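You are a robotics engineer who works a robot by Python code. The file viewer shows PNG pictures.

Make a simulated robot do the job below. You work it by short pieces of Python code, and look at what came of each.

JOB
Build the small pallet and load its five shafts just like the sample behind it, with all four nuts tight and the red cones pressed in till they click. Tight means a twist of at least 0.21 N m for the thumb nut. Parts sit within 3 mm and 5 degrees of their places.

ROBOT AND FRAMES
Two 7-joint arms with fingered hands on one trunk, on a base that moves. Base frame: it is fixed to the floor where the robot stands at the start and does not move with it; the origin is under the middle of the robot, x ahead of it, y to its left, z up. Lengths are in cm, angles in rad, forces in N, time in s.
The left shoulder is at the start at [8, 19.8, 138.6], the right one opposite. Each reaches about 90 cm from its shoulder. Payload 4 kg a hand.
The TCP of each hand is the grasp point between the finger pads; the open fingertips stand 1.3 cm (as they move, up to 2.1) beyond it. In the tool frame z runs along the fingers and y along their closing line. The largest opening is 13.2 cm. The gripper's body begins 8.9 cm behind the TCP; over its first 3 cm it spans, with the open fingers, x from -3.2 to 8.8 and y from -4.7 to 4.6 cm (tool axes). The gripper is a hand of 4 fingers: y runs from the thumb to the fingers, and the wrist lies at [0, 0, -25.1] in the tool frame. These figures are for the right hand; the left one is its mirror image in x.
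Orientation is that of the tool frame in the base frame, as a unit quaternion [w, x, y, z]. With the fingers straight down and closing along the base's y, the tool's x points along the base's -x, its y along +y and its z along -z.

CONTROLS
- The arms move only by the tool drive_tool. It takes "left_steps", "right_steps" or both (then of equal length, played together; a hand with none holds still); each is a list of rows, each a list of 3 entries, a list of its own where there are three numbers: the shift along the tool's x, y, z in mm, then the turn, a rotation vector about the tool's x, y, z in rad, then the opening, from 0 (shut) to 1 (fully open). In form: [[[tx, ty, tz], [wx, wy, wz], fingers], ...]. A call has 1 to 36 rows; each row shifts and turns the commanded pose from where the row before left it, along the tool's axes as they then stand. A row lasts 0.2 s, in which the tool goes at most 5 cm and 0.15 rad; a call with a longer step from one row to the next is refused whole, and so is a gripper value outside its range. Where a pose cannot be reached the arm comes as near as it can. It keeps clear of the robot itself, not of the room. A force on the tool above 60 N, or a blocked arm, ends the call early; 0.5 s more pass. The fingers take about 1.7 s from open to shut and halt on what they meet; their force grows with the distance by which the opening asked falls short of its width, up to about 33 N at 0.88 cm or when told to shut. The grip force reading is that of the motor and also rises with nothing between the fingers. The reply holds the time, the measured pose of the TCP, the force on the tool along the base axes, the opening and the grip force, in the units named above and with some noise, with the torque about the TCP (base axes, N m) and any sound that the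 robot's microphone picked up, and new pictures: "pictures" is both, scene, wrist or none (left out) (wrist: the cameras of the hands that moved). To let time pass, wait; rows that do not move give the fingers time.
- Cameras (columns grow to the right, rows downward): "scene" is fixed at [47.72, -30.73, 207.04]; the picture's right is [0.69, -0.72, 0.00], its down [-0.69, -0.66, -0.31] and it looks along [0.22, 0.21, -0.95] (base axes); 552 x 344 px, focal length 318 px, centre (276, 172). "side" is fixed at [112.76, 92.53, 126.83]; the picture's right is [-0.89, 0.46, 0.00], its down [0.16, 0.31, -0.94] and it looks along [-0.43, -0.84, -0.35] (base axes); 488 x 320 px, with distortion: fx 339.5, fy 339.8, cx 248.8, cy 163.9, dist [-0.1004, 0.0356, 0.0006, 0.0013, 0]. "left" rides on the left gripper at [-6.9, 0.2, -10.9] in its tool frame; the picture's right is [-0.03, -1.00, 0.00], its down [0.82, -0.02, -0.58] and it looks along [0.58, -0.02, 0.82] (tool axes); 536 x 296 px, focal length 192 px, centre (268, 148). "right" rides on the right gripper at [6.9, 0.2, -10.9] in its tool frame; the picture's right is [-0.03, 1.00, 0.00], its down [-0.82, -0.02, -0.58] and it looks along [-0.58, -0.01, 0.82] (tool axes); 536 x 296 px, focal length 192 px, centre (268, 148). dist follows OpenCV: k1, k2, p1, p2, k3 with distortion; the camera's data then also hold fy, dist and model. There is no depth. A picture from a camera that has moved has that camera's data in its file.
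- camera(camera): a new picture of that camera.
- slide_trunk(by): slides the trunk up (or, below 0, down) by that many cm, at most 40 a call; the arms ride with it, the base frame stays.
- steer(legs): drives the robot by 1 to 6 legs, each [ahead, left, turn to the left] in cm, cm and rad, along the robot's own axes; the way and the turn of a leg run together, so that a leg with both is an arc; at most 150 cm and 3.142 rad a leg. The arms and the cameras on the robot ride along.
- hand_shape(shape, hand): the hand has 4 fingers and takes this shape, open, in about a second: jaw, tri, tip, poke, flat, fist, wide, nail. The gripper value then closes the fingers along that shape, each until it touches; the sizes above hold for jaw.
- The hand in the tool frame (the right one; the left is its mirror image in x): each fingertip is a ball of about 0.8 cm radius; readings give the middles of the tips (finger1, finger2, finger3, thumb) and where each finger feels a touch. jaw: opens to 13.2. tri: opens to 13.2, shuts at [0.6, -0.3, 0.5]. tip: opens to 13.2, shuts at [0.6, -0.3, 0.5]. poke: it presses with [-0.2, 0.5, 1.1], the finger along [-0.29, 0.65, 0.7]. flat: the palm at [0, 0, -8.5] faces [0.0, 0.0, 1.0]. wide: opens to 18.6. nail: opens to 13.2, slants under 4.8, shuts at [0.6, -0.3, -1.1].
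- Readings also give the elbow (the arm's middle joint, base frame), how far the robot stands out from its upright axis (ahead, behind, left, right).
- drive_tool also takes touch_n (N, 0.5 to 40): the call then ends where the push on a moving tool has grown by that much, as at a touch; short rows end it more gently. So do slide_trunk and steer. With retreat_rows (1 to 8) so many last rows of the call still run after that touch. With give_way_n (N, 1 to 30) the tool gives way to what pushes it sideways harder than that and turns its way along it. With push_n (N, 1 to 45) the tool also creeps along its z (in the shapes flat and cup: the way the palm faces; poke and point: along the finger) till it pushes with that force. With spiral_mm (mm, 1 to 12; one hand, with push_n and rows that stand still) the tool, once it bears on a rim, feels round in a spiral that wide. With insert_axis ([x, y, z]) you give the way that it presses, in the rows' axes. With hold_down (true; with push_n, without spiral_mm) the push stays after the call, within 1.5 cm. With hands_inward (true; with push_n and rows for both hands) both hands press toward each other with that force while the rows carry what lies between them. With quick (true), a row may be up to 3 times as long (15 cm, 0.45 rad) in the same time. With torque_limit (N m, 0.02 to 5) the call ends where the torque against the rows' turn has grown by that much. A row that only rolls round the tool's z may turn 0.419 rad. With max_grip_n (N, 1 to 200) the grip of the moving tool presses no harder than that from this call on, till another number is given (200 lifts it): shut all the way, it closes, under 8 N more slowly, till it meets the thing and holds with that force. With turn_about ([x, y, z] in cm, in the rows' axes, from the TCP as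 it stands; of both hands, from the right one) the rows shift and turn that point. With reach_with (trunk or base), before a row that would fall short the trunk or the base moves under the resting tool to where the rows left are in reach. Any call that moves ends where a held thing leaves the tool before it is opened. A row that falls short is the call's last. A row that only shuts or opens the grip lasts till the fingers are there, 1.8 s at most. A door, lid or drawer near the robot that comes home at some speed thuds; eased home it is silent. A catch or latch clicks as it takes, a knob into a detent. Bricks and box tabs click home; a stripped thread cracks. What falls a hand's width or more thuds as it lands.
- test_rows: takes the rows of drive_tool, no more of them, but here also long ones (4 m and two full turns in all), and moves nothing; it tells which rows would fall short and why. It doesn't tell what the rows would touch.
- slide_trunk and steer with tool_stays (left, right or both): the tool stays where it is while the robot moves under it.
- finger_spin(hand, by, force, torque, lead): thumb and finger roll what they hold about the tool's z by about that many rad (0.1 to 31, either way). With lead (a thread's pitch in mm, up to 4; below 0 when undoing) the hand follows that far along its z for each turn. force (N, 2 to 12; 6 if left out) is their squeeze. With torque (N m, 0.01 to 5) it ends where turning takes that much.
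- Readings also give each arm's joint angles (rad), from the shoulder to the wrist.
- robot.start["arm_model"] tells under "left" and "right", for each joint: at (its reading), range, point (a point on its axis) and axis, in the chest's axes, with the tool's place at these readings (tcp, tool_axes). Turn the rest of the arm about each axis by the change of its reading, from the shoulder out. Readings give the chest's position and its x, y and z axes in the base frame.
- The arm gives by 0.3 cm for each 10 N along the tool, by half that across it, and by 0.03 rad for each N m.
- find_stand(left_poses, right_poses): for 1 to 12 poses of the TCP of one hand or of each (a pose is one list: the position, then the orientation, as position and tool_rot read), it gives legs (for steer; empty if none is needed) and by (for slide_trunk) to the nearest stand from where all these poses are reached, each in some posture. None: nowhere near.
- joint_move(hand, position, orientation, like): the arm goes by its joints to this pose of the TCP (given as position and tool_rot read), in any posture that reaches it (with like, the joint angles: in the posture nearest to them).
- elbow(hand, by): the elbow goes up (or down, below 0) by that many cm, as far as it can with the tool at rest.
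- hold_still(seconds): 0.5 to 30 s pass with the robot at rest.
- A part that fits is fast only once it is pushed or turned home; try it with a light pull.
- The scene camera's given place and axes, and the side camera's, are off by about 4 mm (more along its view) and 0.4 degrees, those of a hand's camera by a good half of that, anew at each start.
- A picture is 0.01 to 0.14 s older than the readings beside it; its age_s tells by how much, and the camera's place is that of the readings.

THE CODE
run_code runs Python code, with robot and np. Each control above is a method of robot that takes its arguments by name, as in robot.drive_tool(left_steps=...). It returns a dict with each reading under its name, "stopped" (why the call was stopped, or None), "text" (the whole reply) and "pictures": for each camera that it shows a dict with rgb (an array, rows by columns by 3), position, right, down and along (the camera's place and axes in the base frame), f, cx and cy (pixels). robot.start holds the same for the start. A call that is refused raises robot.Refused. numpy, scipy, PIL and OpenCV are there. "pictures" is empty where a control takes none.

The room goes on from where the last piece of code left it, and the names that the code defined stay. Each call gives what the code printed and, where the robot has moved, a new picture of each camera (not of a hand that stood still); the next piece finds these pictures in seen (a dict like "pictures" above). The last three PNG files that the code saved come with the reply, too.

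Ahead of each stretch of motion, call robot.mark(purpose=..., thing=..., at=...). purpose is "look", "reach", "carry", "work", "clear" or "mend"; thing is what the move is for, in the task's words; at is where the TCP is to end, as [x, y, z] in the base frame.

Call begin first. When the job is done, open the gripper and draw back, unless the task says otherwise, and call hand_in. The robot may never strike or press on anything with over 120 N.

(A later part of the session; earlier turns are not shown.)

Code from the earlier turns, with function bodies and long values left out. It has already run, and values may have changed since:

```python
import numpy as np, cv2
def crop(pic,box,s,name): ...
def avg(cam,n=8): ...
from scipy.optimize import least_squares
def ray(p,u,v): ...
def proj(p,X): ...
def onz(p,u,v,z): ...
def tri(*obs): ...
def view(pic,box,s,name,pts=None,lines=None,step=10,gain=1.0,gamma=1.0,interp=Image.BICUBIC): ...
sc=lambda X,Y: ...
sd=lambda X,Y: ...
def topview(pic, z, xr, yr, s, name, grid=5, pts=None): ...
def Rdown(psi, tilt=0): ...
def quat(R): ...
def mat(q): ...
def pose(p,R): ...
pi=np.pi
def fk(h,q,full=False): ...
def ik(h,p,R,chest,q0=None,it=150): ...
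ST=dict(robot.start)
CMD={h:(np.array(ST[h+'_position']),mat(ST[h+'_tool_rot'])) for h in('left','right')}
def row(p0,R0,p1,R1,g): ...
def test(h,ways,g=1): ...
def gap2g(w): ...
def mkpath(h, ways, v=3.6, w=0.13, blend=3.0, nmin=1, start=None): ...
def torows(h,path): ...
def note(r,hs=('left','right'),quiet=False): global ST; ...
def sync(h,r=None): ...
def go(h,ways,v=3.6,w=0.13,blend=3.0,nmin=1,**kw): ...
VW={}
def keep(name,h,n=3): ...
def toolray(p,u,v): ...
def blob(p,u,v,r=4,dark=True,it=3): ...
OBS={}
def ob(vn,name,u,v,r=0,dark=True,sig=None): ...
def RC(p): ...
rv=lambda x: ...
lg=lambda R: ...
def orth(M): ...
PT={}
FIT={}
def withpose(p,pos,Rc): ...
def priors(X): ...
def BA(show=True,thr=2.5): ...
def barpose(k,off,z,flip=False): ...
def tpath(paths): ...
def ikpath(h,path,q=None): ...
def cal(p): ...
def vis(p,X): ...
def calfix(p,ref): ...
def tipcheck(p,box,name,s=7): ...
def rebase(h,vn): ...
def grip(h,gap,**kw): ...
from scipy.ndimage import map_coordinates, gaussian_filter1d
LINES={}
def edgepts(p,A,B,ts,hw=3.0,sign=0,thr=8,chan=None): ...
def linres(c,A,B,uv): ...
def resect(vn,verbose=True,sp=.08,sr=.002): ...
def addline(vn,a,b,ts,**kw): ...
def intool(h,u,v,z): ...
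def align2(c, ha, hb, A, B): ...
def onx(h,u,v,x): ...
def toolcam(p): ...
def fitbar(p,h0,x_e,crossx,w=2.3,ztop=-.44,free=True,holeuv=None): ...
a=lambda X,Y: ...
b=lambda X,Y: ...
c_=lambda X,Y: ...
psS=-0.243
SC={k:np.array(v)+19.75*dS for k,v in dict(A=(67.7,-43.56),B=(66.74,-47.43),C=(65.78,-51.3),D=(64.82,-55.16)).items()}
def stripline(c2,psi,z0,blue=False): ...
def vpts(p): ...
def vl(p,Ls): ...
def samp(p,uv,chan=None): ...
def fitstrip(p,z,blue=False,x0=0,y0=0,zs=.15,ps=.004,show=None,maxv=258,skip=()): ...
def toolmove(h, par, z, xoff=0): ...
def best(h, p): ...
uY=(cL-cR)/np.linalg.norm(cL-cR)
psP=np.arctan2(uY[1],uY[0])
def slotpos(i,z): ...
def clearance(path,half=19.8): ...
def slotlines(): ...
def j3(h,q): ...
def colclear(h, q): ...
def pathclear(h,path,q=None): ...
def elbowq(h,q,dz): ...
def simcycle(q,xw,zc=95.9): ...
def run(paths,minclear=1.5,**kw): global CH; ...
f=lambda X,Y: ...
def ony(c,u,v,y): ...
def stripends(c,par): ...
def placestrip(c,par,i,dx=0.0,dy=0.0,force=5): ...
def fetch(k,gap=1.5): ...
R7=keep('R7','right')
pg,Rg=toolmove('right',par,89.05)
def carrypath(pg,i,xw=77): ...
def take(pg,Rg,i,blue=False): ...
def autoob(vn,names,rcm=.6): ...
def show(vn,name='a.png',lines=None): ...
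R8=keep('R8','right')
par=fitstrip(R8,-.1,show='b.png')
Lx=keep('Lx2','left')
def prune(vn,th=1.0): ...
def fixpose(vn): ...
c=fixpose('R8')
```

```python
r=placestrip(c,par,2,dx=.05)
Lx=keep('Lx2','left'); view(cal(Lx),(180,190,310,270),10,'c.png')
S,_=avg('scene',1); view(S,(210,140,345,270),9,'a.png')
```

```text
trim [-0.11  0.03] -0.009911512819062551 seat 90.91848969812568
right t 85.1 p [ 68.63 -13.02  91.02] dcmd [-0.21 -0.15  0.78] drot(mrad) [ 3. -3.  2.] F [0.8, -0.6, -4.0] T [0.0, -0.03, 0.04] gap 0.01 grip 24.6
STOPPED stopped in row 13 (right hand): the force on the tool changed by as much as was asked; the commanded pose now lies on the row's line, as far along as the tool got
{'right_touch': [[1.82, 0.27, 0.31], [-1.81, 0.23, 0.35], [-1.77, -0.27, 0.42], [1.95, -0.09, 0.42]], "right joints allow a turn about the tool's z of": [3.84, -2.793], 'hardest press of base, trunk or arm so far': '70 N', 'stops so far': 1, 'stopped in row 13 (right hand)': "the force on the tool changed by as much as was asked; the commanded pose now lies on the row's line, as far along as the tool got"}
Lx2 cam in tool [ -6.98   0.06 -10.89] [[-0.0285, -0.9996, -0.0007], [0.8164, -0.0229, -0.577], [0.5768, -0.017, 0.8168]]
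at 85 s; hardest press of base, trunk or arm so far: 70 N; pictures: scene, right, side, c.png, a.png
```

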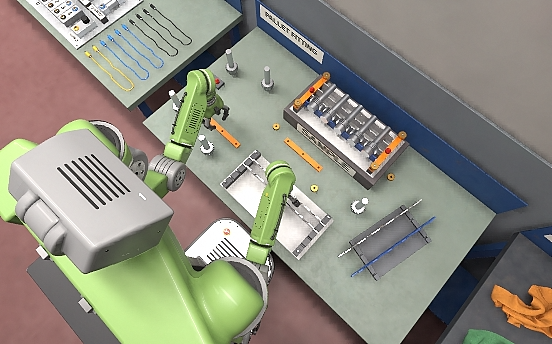

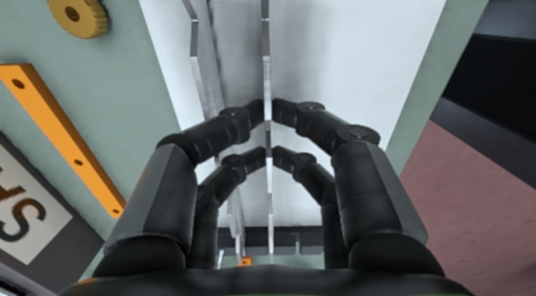

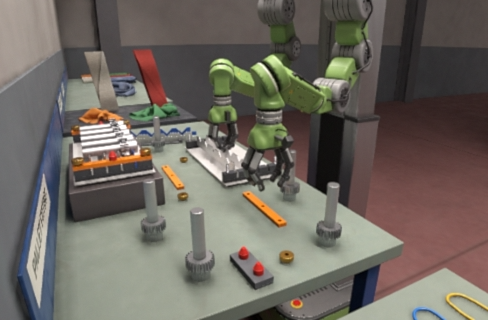

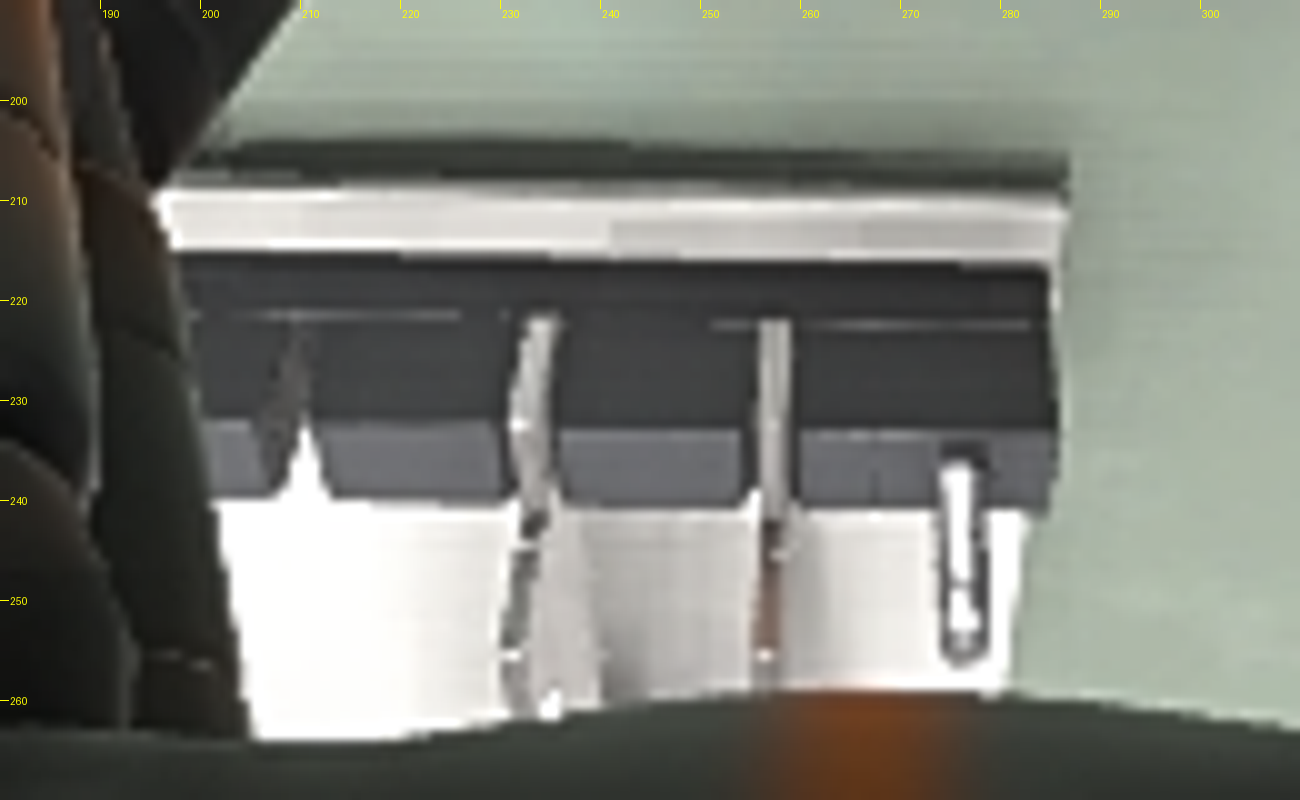

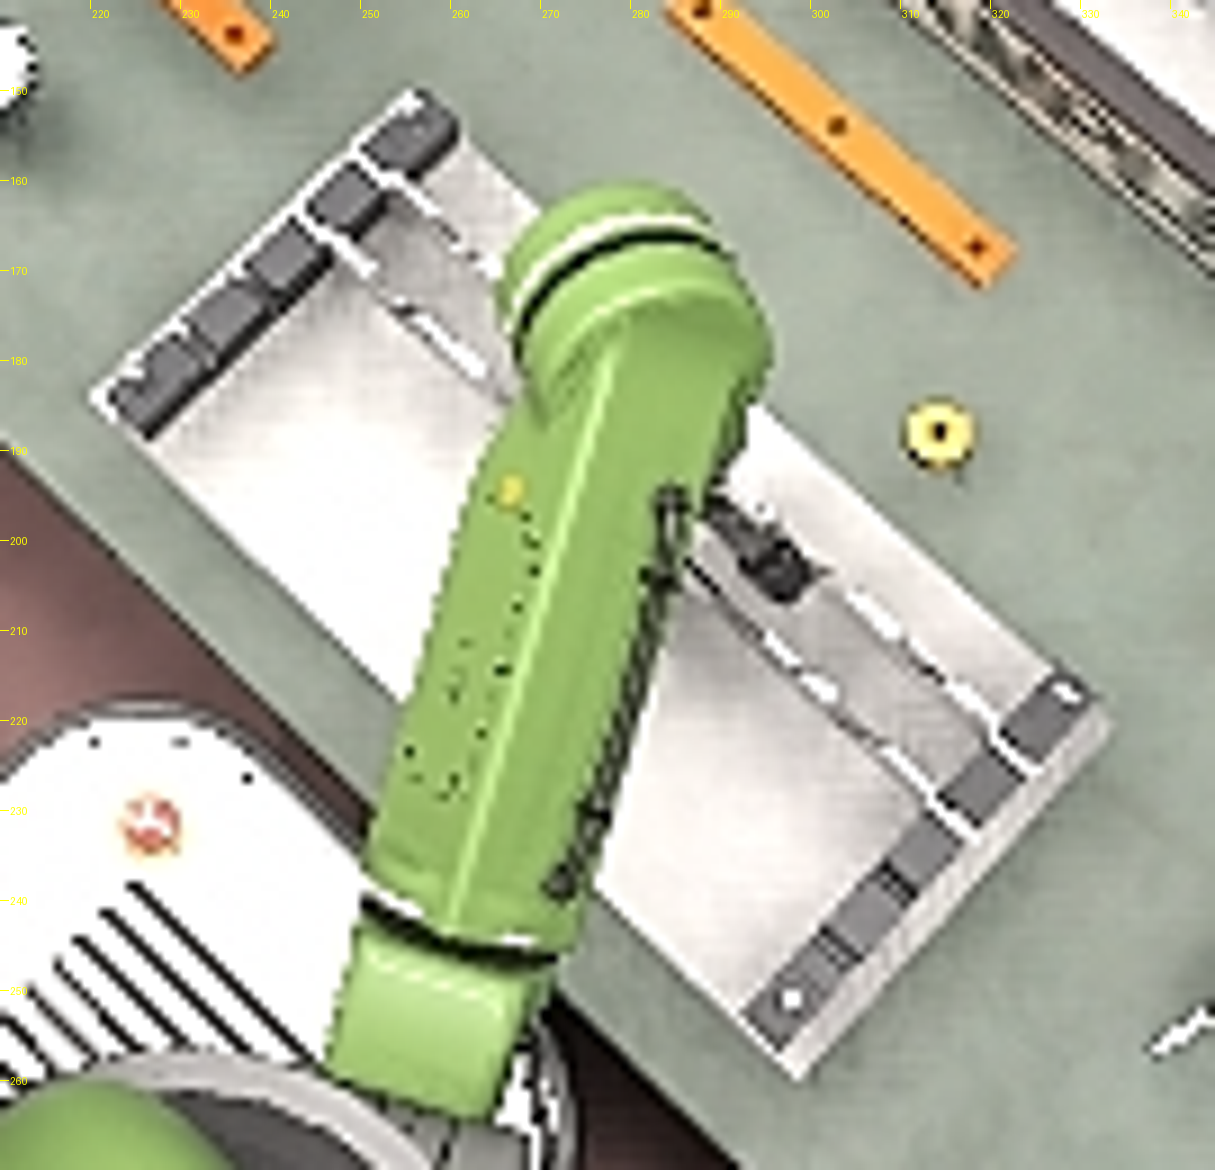

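```python
r=fetch('C',1.6)
R9=keep('R9','right'); CMD['right']=best('right',R9)
par=fitstrip(R9,CMD['right'][0][2]-89.18,blue=True,show='a.png'); pg,Rg=toolmove('right',par,88.5); print(pg,SC['C'])
```

```text
right t 90.1 p [ 84.4  -56.2   93.46] dcmd [-0.55 -0.15 -0.04] drot(mrad) [ 2.  2. -8.] F [0.2, -0.3, 0.5] T [-0.01, 0.0, -0.01] gap 1.57 grip 0.0
{"right joints allow a turn about the tool's z of": [5.76, -0.524], 'hardest press of base, trunk or arm so far': '70 N', 'stops so far': 1}
R9 cam in tool [  6.84   0.17 -10.84] [[-0.0233, 0.9996, -0.0003], [-0.8161, -0.0191, -0.5776], [-0.5775, -0.0133, 0.8162]]
numpy/_core/fromnumeric.py:3860: RuntimeWarning: Mean of empty slice.
  return _methods._mean(a, axis=axis, dtype=dtype,
numpy/_core/_methods.py:144: RuntimeWarning: invalid value encountered in scalar divide
  ret = ret.dtype.type(ret / rcount)
strip x -0.00 y 37.74 yaw 11.1332 z 4.25 pitch -0.0000 width nan res [0.0, -0.0]
[ 75.03 -92.75  88.5 ] [ 84.95 -56.05]
at 90 s; hardest press of base, trunk or arm so far: 70 N; pictures: scene, right, side, a.png
```

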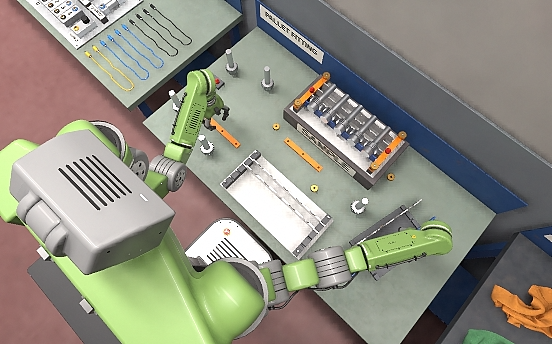

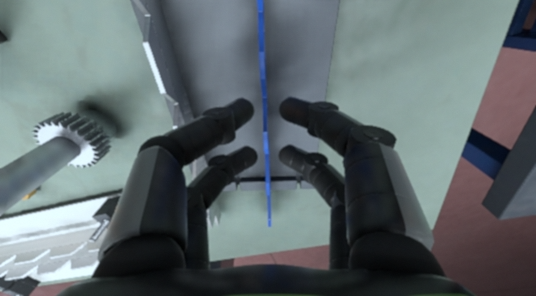

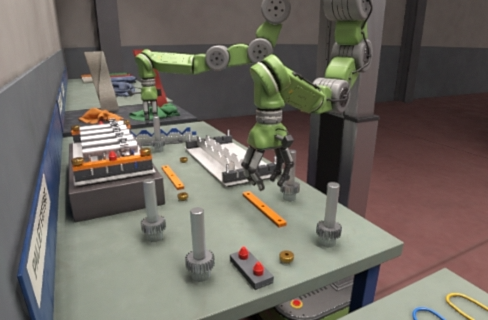

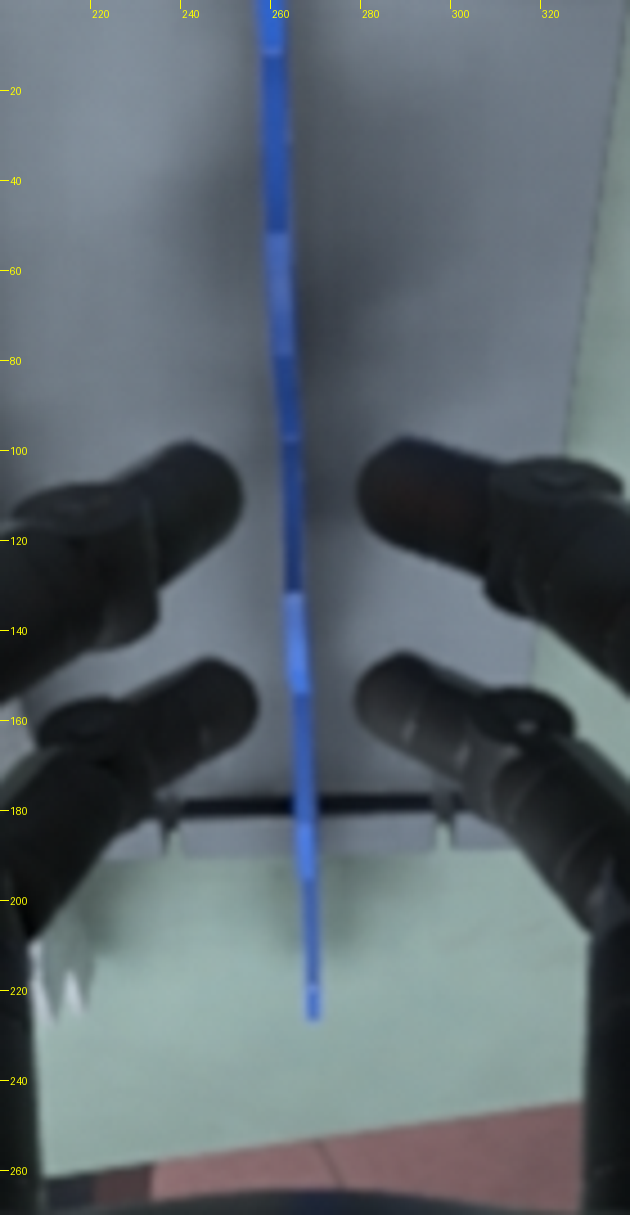

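```python
def fitstrip(p,z,blue=False,x0=0,y0=0,zs=.15,ps=.004,show=None,maxv=258,skip=()):
    c=toolcam(p); hw=2.25 if blue else 1.45; ch=[-1,0,1] if blue else None; ch2=[.3,.4,.3]
    flats=[(-17.2,-13.1-hw)]+[(k*6.55+hw,(k+1)*6.55-hw) for k in range(-2,2)]+[(13.1+hw,17.2)]
    par=np.array([x0,y0,0,z,0.])
    P3=lambda q,s,y=0:np.array([q[0]+s,q[1]+q[2]*s+y,q[3]+q[4]*s])
    for it in range(3):
        mid=[];ends=[]
        for i,(a,b) in enumerate(flats):
            if i in skip: continue
            for s in np.linspace(a,b,6)[1:-1]:
                uv=proj(c,P3(par,s))
                if not 4<uv[1]<maxv: continue
                wpx=abs(proj(c,P3(par,s,.2))[0]-uv[0]); t=np.arange(-wpx-4,wpx+4,.1)
                pr=np.mean([samp(p,np.c_[uv[0]+t,np.full_like(t,uv[1]+k)],ch) for k in(-1,0,1)],0); d=gaussian_filter1d(pr,6,order=1)
                l,r_=d[:len(t)//2].argmax(),len(t)//2+d[len(t)//2:].argmin()
                if d[l]>.5 and -d[r_]>.5: mid.append((s,uv[0]+(t[l]+t[r_])/2,uv[1],(t[r_]-t[l])/wpx*.2))
            for s,sg in((a,1),(b,-1)):
                uv=proj(c,P3(par,s))
                if not 8<uv[1]<170 or it==0: continue
                t=np.arange(-.6,.6,.01); U=proj(c,np.array([P3(par,s+k) for k in t])); d=gaussian_filter1d(samp(p,U,ch2),5,order=1)*sg; j=d.argmax()
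                if d[j]>.3 and 5<j<114: ends.append((s,U[j][1]))
        def fun(q):
            r=[(q[3]-z)/zs,q[4]/ps,(q[0]-x0)/2]
            for s,u,v,w in mid:
                A,B=proj(c,P3(q,s-.3)),proj(c,P3(q,s+.3)); r.append((A[0]+(B[0]-A[0])*(v-A[1])/(B[1]-A[1])-u)/.3)
            for s,v in ends: r.append((proj(c,P3(q,s))[1]-v)/.7)
            return r
        assert len(mid)>4
        sol=least_squares(fun,par,loss='soft_l1',x_scale=[.1,.1,.01,.1,.01]); par=sol.x
    print('strip x %.2f y %.2f yaw %.4f z %.2f pitch %.4f'%tuple(par),'width',np.round(np.median([m[3] for m in mid]),2),'res',np.round(sol.fun[3:],1).tolist())
    if show: view(c,(200,0,340,270),4.5,show,pts=[m[1:3] for m in mid]+[(proj(c,P3(par,s))[0],v) for s,v in ends],step=20)
    return par
par=fitstrip(R9,CMD['right'][0][2]-89.18,blue=True,show='a.png',y0=-.15,x0=.3); pg,Rg=toolmove('right',par,88.5); print(pg,SC['C'])
```

```text
strip x 0.39 y -0.20 yaw -0.0054 z 4.19 pitch 0.0006 width 0.46 res [0.3, 0.2, -0.1, -0.2, -0.2, 0.0, 0.1, -0.2, -0.2, -0.2, 0.0, 0.3, -0.2, -0.2, 0.1, 0.3, -5.2, 0.3, 3.0, -0.5]
[ 84.8  -56.08  88.5 ] [ 84.95 -56.05]
at 90 s; hardest press of base, trunk or arm so far: 70 N; pictures: a.png
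```

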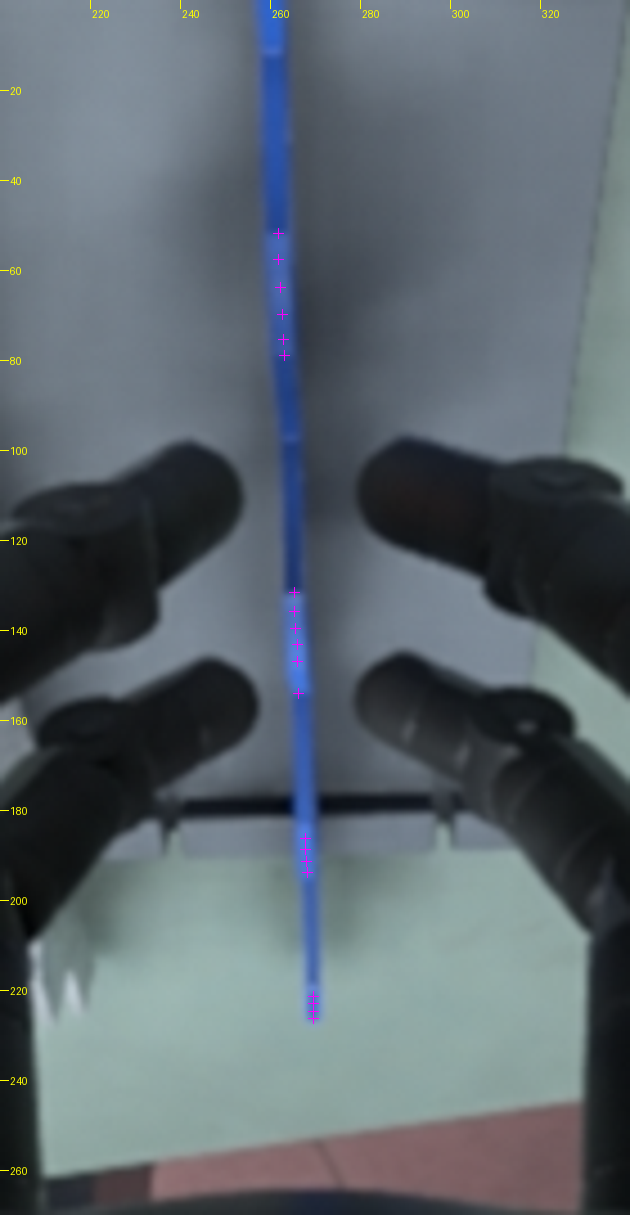

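```python
r=take(pg,Rg,0,blue=True)
R10=keep('R10','right'); par=fitstrip(R10,-.65,blue=True,y0=.1,show='b.png')
c=fixpose('R10'); show('R10',lines=slotlines())
print('strip ends',stripends(c,par),'want',slotpos(0,0)+19.75*uY,slotpos(0,0)-19.75*uY)
Lx=keep('Lx2','left'); view(cal(Lx),(180,190,310,270),10,'c.png')
```

```text
right t 92.0 p [ 84.87 -55.78  88.56] dcmd [0.07 0.3  0.06] drot(mrad) [0. 0. 2.] F [1.1, 0.4, 0.8] T [0.0, 0.04, 0.0] gap 1.57 grip 0.1
{"right joints allow a turn about the tool's z of": [5.585, -0.524], 'hardest press of base, trunk or arm so far': '70 N', 'stops so far': 1}
right t 93.8 p [ 84.83 -55.85  88.51] dcmd [0.03 0.23 0.01] drot(mrad) [-2. -2.  4.] F [-0.7, -3.1, -0.4] T [-0.06, -0.06, 0.06] gap 0.01 grip 24.9
{'left_mean force': [0.12, -0.15, -0.15], 'right_mean force': [-0.2, -0.46, -0.05], 'right_touch': [[1.8, 0.25, 0.49], [-1.76, 0.35, 0.46], [-1.74, -0.09, 0.42], [1.88, -0.12, 0.43]], "right joints allow a turn about the tool's z of": [5.585, -0.524], 'hardest press of base, trunk or arm so far': '70 N', 'stops so far': 1}
(np.float64(2.8), 18, np.float64(0.0), array([-0.59, -0.71,  1.01,  1.66,  2.11,  2.56, -0.44]), np.float64(110.5)) 7.955144000720365
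right t 99.8 p [ 61.58 -12.68  93.39] dcmd [ 0.04  0.2  -0.01] drot(mrad) [-1.  1. 11.] F [0.0, 0.4, -3.0] T [0.0, 0.0, -0.01] gap 0.01 grip 25.4
{'right_touch': [[1.91, 0.32, 0.5], [-1.77, 0.2, 0.39], [-1.94, -0.14, 0.46], [1.85, -0.08, 0.41]], "right joints allow a turn about the tool's z of": [3.665, -2.793], 'hardest press of base, trunk or arm so far': '70 N', 'stops so far': 1}
R10 cam in tool [  6.85   0.14 -11.01] [[-0.0271, 0.9997, 0.0006], [-0.8162, -0.0217, -0.5774], [-0.5772, -0.0161, 0.8165]]
strip x -0.33 y 0.11 yaw 0.0219 z -0.52 pitch -0.0001 width 0.38 res [0.0, 0.1, 0.0, 0.1, -0.1, 0.0, -0.2, -0.2, -0.0, -0.3, 0.0, 0.5, 8.2, -1.3]
R10 tcp [ 61.72 -12.7   93.37] fit-read [ 0.14 -0.02 -0.02] [-1.3 -0.2 -1.6] fit-cmd [ 0.18  0.18 -0.03] [-2.7  1.2  8.9]
  res [('o2m', [0.0, -0.2])] [('pBLpBR', [-0.1, -0.2, -0.0, 0.0, -0.0, 0.1, 0.2]), ('pFLpFR', [0.1, 0.1, 0.2, 0.0, 0.1])]
strip ends [array([61.74,  7.37, 89.98]), array([ 61.48, -32.13,  90.09])] want [61.47  6.87  0.01] [ 61.41 -32.63  -0.01]
Lx2 cam in tool [ -6.98   0.1  -10.91] [[-0.0282, -0.9996, -0.0006], [0.8165, -0.0226, -0.5769], [0.5767, -0.0168, 0.8168]]
at 100 s; hardest press of base, trunk or arm so far: 70 N; pictures: scene, right, side, b.png, a.png, c.png
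```

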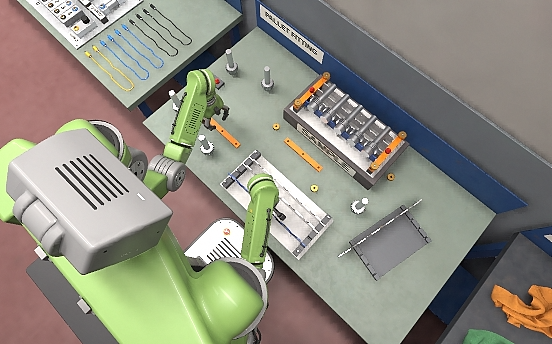

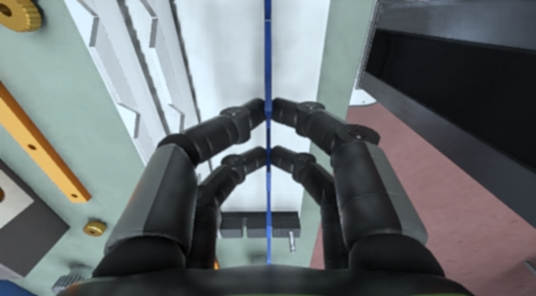

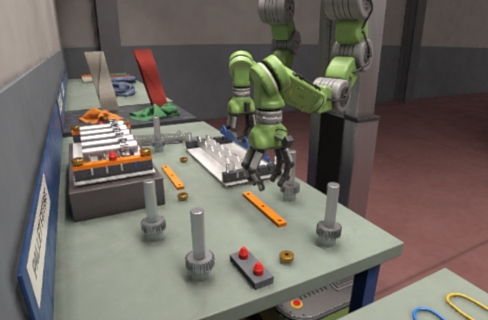

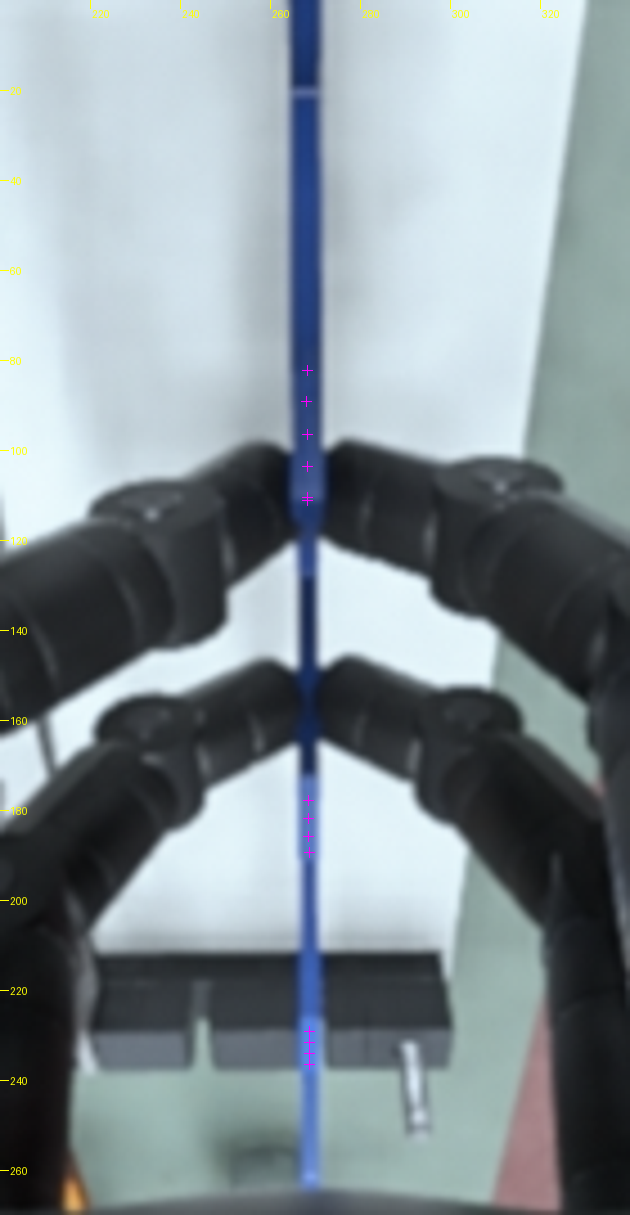

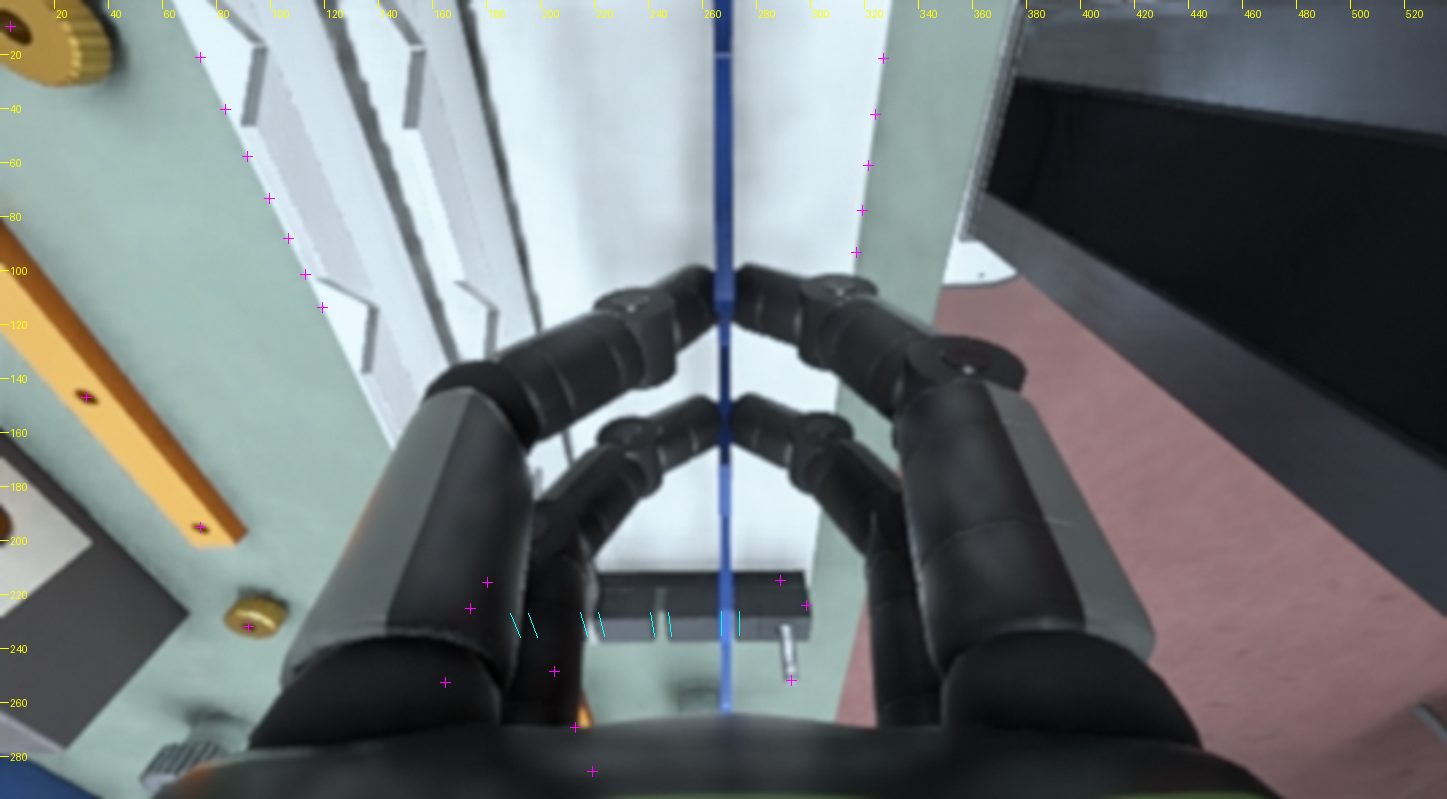

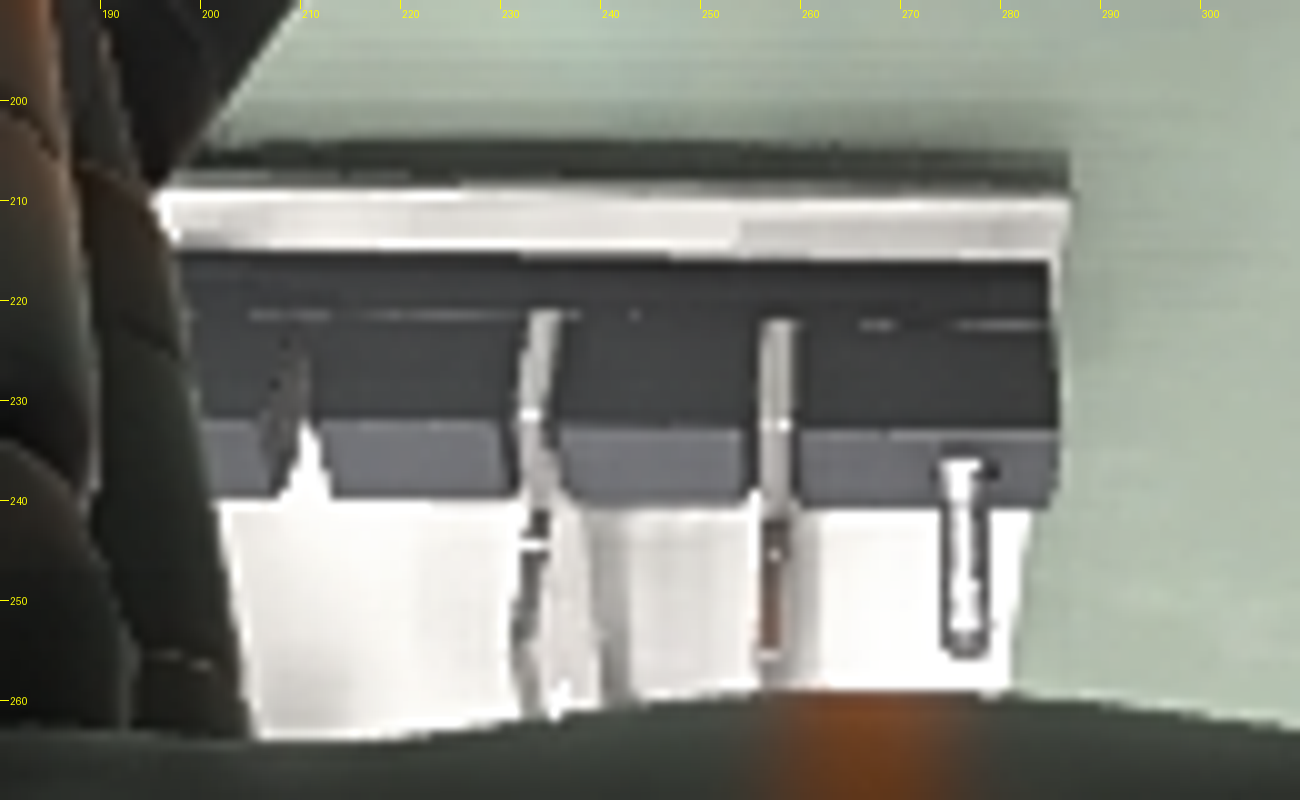

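```python
for z in(-.55,-.65,-.75):
    print(z,[round(float(intool('right',268,v,z+dz)[0]-s),2) for v,s,dz in((20.5,6.55,2.25),(127.5,0,2.25),(112,2.25,0),(172,-2.25,0),(191,-4.3,0),(226,-8.8,0))])
print('steel check',intool('right',266,23,-.11+1.45)[0]-6.55,intool('right',266,19.7,-.08+1.45)[0]-6.55)
autoob('R10',['o2a','n2']); OBS[('R10','tFL')]=(200+421/4.5,1127/4.5-1.8,1.); c=resect('R10')
view(R10,(250,0,290,250),5.5,'a.png',gamma=.6)
```

```text
-0.55 [0.02, -0.02, -0.0, -0.13, -0.05, -0.18]
-0.65 [0.02, 0.04, 0.05, -0.04, 0.06, -0.03]
-0.75 [0.02, 0.09, 0.09, 0.05, 0.17, 0.13]
steel check -0.07954566072860647 0.0647496539238599
R10 tcp [ 61.73 -12.7   93.38] fit-read [ 0.15 -0.02 -0.01] [-1.4  0.5 -1.9] fit-cmd [ 0.19  0.18 -0.02] [-2.9  1.9  8.6]
  res [('o2m', [0.0, -0.1]), ('o2a', [-0.0, -0.2]), ('n2', [0.1, -0.1]), ('tFL', [-0.5, 3.2])] [('pBLpBR', [-0.1, -0.2, -0.0, 0.0, -0.0, 0.1, 0.3]), ('pFLpFR', [0.0, 0.1, 0.2, 0.0, 0.1])]
at 100 s; hardest press of base, trunk or arm so far: 70 N; pictures: a.png
```

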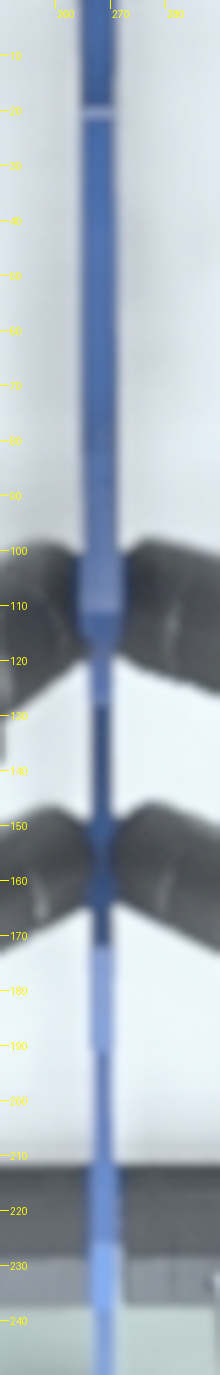

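```python
del OBS[('R10','tFL')]; c=resect('R10',False)
par=np.array([0.0,0.118,0.0219,-.65,0])
r=placestrip(c,par,0,dx=.04)
S,_=avg('scene',1); view(S,(210,140,345,270),9,'a.png')
```

```text
trim [-0.13 -0.17] 0.004984996781786322 seat 90.35
right t 103.3 p [ 61.55 -12.74  90.42] dcmd [-0.05  0.13  0.75] drot(mrad) [ 3. -6. -3.] F [0.0, -0.5, -1.8] T [-0.06, -0.02, 0.07] gap 0.01 grip 25.2
STOPPED stopped in row 15 (right hand): the force on the tool changed by as much as was asked; the commanded pose now lies on the row's line, as far along as the tool got
{'right_touch': [[1.9, 0.31, 0.5], [-1.83, 0.19, 0.43], [-1.88, -0.22, 0.34], [1.91, -0.07, 0.39]], "right joints allow a turn about the tool's z of": [3.665, -2.967], 'hardest press of base, trunk or arm so far': '70 N', 'stops so far': 1, 'stopped in row 15 (right hand)': "the force on the tool changed by as much as was asked; the commanded pose now lies on the row's line, as far along as the tool got"}
at 103 s; hardest press of base, trunk or arm so far: 70 N; pictures: scene, right, side, a.png
```

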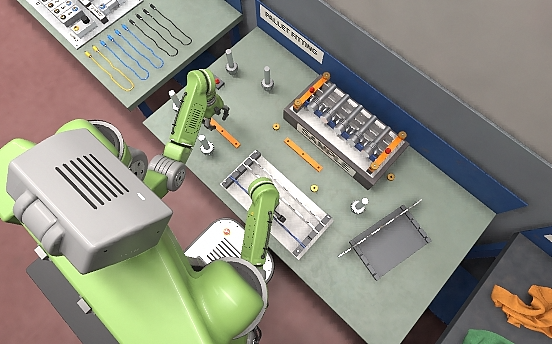

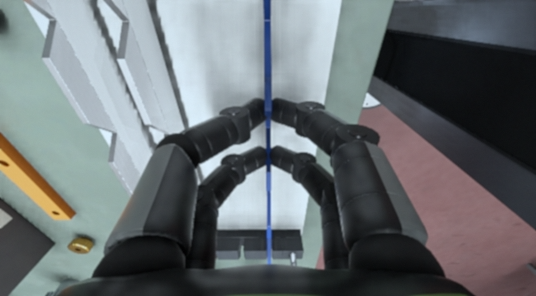

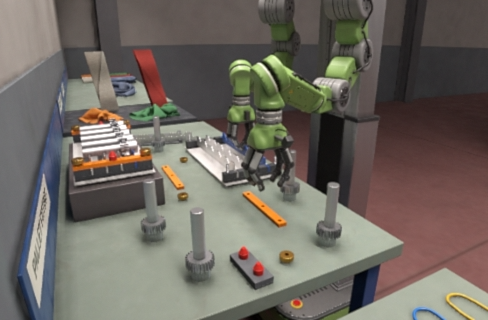

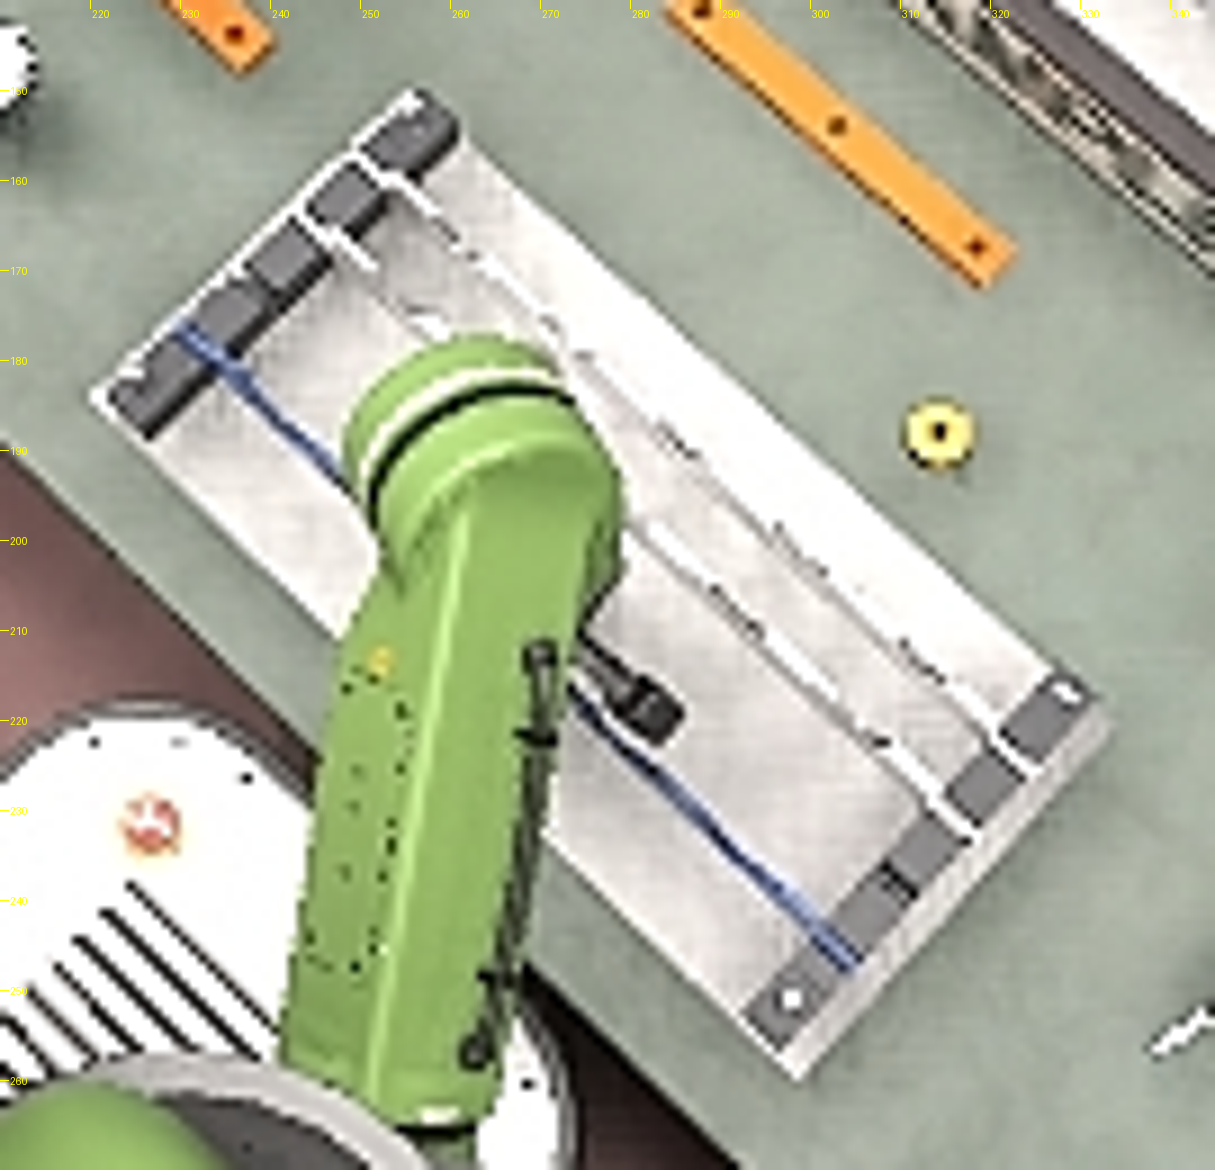

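```python
R11=keep('R11','right'); autoob('R11',['o2a','n2']); c=fixpose('R11'); print(stripends(c,par))
off=c['tcp'][1]-slotpos(0,0)[1]; print('lengthwise',off)
if abs(off)<0.17:
    r=fetch('A')
    R12=keep('R12','right'); CMD['right']=best('right',R12)
    par=fitstrip(R12,CMD['right'][0][2]-89.18,show='a.png'); pg,Rg=toolmove('right',par,89.05); print(pg,SC['A'])
```

```text
R11 cam in tool [  6.95   0.15 -10.98] [[-0.0261, 0.9997, -0.0022], [-0.8155, -0.0226, -0.5782], [-0.5781, -0.0132, 0.8159]]
R11 tcp [ 61.64 -12.8   90.37] fit-read [ 0.09 -0.06 -0.05] [-2.1  2.7 -0.4] fit-cmd [ 0.04  0.07 -0.05] [ 0.7 -2.9 -3.8]
  res [('o2a', [0.1, -0.3]), ('n2', [0.2, -0.1])] [('pBLpBR', [0.1, 0.1]), ('pFLpFR', [-0.1, -0.0, 0.0, 0.1])]
[array([61.64,  6.95, 87.19]), array([ 61.43, -32.55,  87.16])]
lengthwise 0.07700638028189744
right t 109.1 p [ 86.56 -48.67  93.46] dcmd [-0.31 -0.36 -0.04] drot(mrad) [ 6. -1. -8.] F [0.7, 0.8, -0.3] T [-0.02, -0.01, 0.05] gap 1.61 grip 0.1
{"right joints allow a turn about the tool's z of": [5.585, -0.524], 'hardest press of base, trunk or arm so far': '70 N', 'stops so far': 1}
R12 cam in tool [  6.83   0.33 -10.94] [[-0.0254, 0.9998, -0.0], [-0.815, -0.0207, -0.5792], [-0.5789, -0.0146, 0.8152]]
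strip x 0.23 y -0.45 yaw -0.0069 z 4.25 pitch 0.0003 width 0.45 res [0.3, 0.3, 0.5, 0.4, -0.7, -0.6, -0.0, -0.3, -0.7, 0.0, 0.3, -0.4, 0.1, 0.3, 0.2, 0.0, -0.2, -0.3, 0.4, 0.0]
[ 86.85 -48.31  89.05] [ 86.87 -48.31]
at 109 s; hardest press of base, trunk or arm so far: 70 N; pictures: scene, right, side, a.png
```

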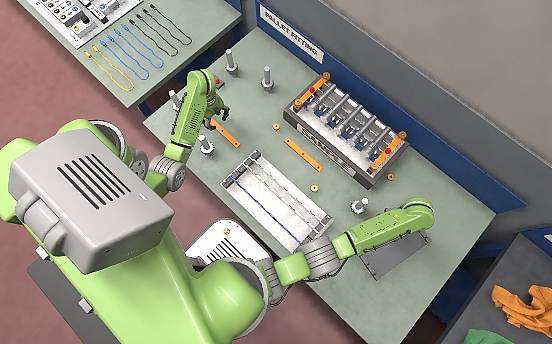

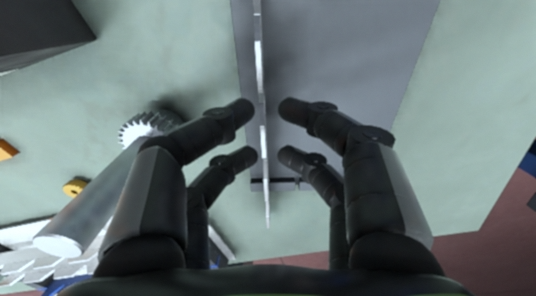

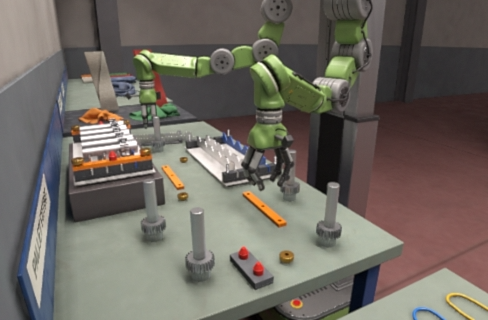

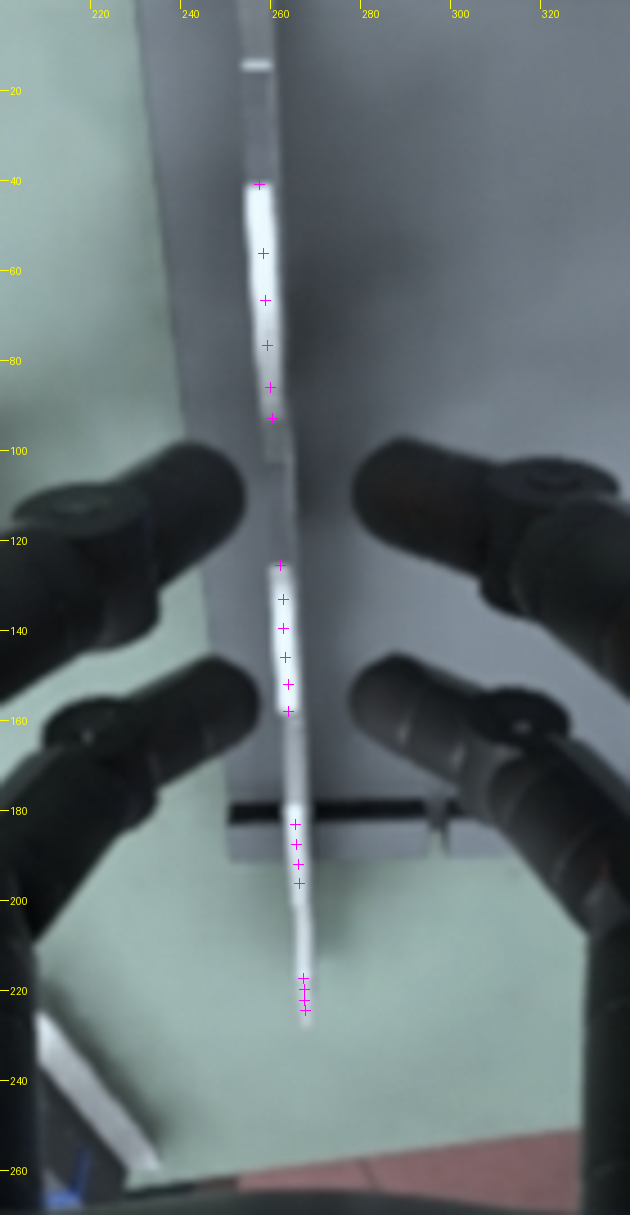

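```python
print(ST['chest position'])
r=take(pg,Rg,1)
R13=keep('R13','right'); par=fitstrip(R13,-.1,y0=.1,show='b.png')
autoob('R13',['o2a','n2']);c=fixpose('R13'); show('R13',lines=slotlines())
print('strip ends',stripends(c,par),'want',slotpos(1,0)+19.75*uY,slotpos(1,0)-19.75*uY)
Lx=keep('Lx2','left'); view(cal(Lx),(180,190,310,270),10,'c.png')
```

```text
[31.23, -8.15, 138.47]
right t 110.3 p [ 86.88 -48.31  88.9 ] dcmd [ 0.03 -0.   -0.15] drot(mrad) [-4. -3.  2.] F [-0.7, 0.0, -0.3] T [0.0, -0.02, 0.01] gap 1.61 grip 0.0
{"right joints allow a turn about the tool's z of": [5.411, -0.698], 'hardest press of base, trunk or arm so far': '70 N', 'stops so far': 1}
right t 112.2 p [ 86.9  -48.3   88.85] dcmd [ 0.05  0.01 -0.2 ] drot(mrad) [-4. -3.  2.] F [0.4, 0.1, -1.6] T [-0.03, 0.01, -0.04] gap 0.14 grip 25.1
{'left_mean force': [0.1, -0.03, 0.17], 'right_mean force': [0.15, 0.03, -0.13], 'right_touch': [[1.8, 0.13, 0.46], [-1.77, 0.23, 0.34], [-1.75, -0.25, 0.47], [1.92, -0.23, 0.42]], "right joints allow a turn about the tool's z of": [5.411, -0.698], 'hardest press of base, trunk or arm so far': '70 N', 'stops so far': 1}
(np.float64(3.3), 18, np.float64(0.0), array([-0.52, -0.58,  0.97,  1.57,  2.11,  2.57, -0.52]), np.float64(110.3)) 7.9480017669261676
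right t 117.8 p [ 65.16 -12.74  93.29] dcmd [-0.    0.14 -0.11] drot(mrad) [-7. -4.  5.] F [0.7, -0.3, -3.8] T [0.03, 0.0, 0.01] gap 0.14 grip 25.2
{'right_touch': [[1.86, 0.17, 0.42], [-1.79, 0.21, 0.39], [-1.81, -0.3, 0.41], [1.86, -0.18, 0.37]], "right joints allow a turn about the tool's z of": [3.665, -2.793], 'hardest press of base, trunk or arm so far': '70 N', 'stops so far': 1}
R13 cam in tool [  6.92   0.3  -10.91] [[-0.0272, 0.9997, 0.0002], [-0.8147, -0.0221, -0.5795], [-0.5793, -0.0159, 0.815]]
strip x -0.08 y 0.10 yaw 0.0045 z -0.27 pitch 0.0003 width 0.44 res [-0.4, -0.1, -0.1, 0.3, 0.3, -0.2, -0.3, -0.0, 1.1, -0.2, -0.1, -0.0, -0.8, 0.2, 0.2]
R13 tcp [ 65.14 -12.77  93.2 ] fit-read [-0.02 -0.03 -0.09] [ 1.2  0.1 -0.9] fit-cmd [-0.02  0.12 -0.2 ] [-5.8 -4.1  4. ]
  res [('o2a', [0.5, -0.5]), ('n2', [-2.2, 1.0]), ('o2m', [0.5, -0.3]), ('n3', [-0.4, 0.1]), ('o1b', [0.2, 0.2])] [('pBLpBR', [-0.2, -0.2, -0.1, -0.1, -0.2, -0.1, -0.1, -0.0]), ('pFLpFR', [0.1, 0.1, 0.1, 0.1, 0.1, 0.0, 0.1])]
strip ends [array([64.94,  7.05, 89.51]), array([ 65.17, -32.45,  89.74])] want [65.09  6.87  0.01] [ 65.03 -32.63  -0.01]
Lx2 cam in tool [ -6.99   0.02 -10.76] [[-0.0272, -0.9996, 0.0009], [0.8168, -0.0228, -0.5766], [0.5764, -0.015, 0.8171]]
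at 118 s; hardest press of base, trunk or arm so far: 70 N; pictures: scene, right, side, b.png, a.png, c.png
```

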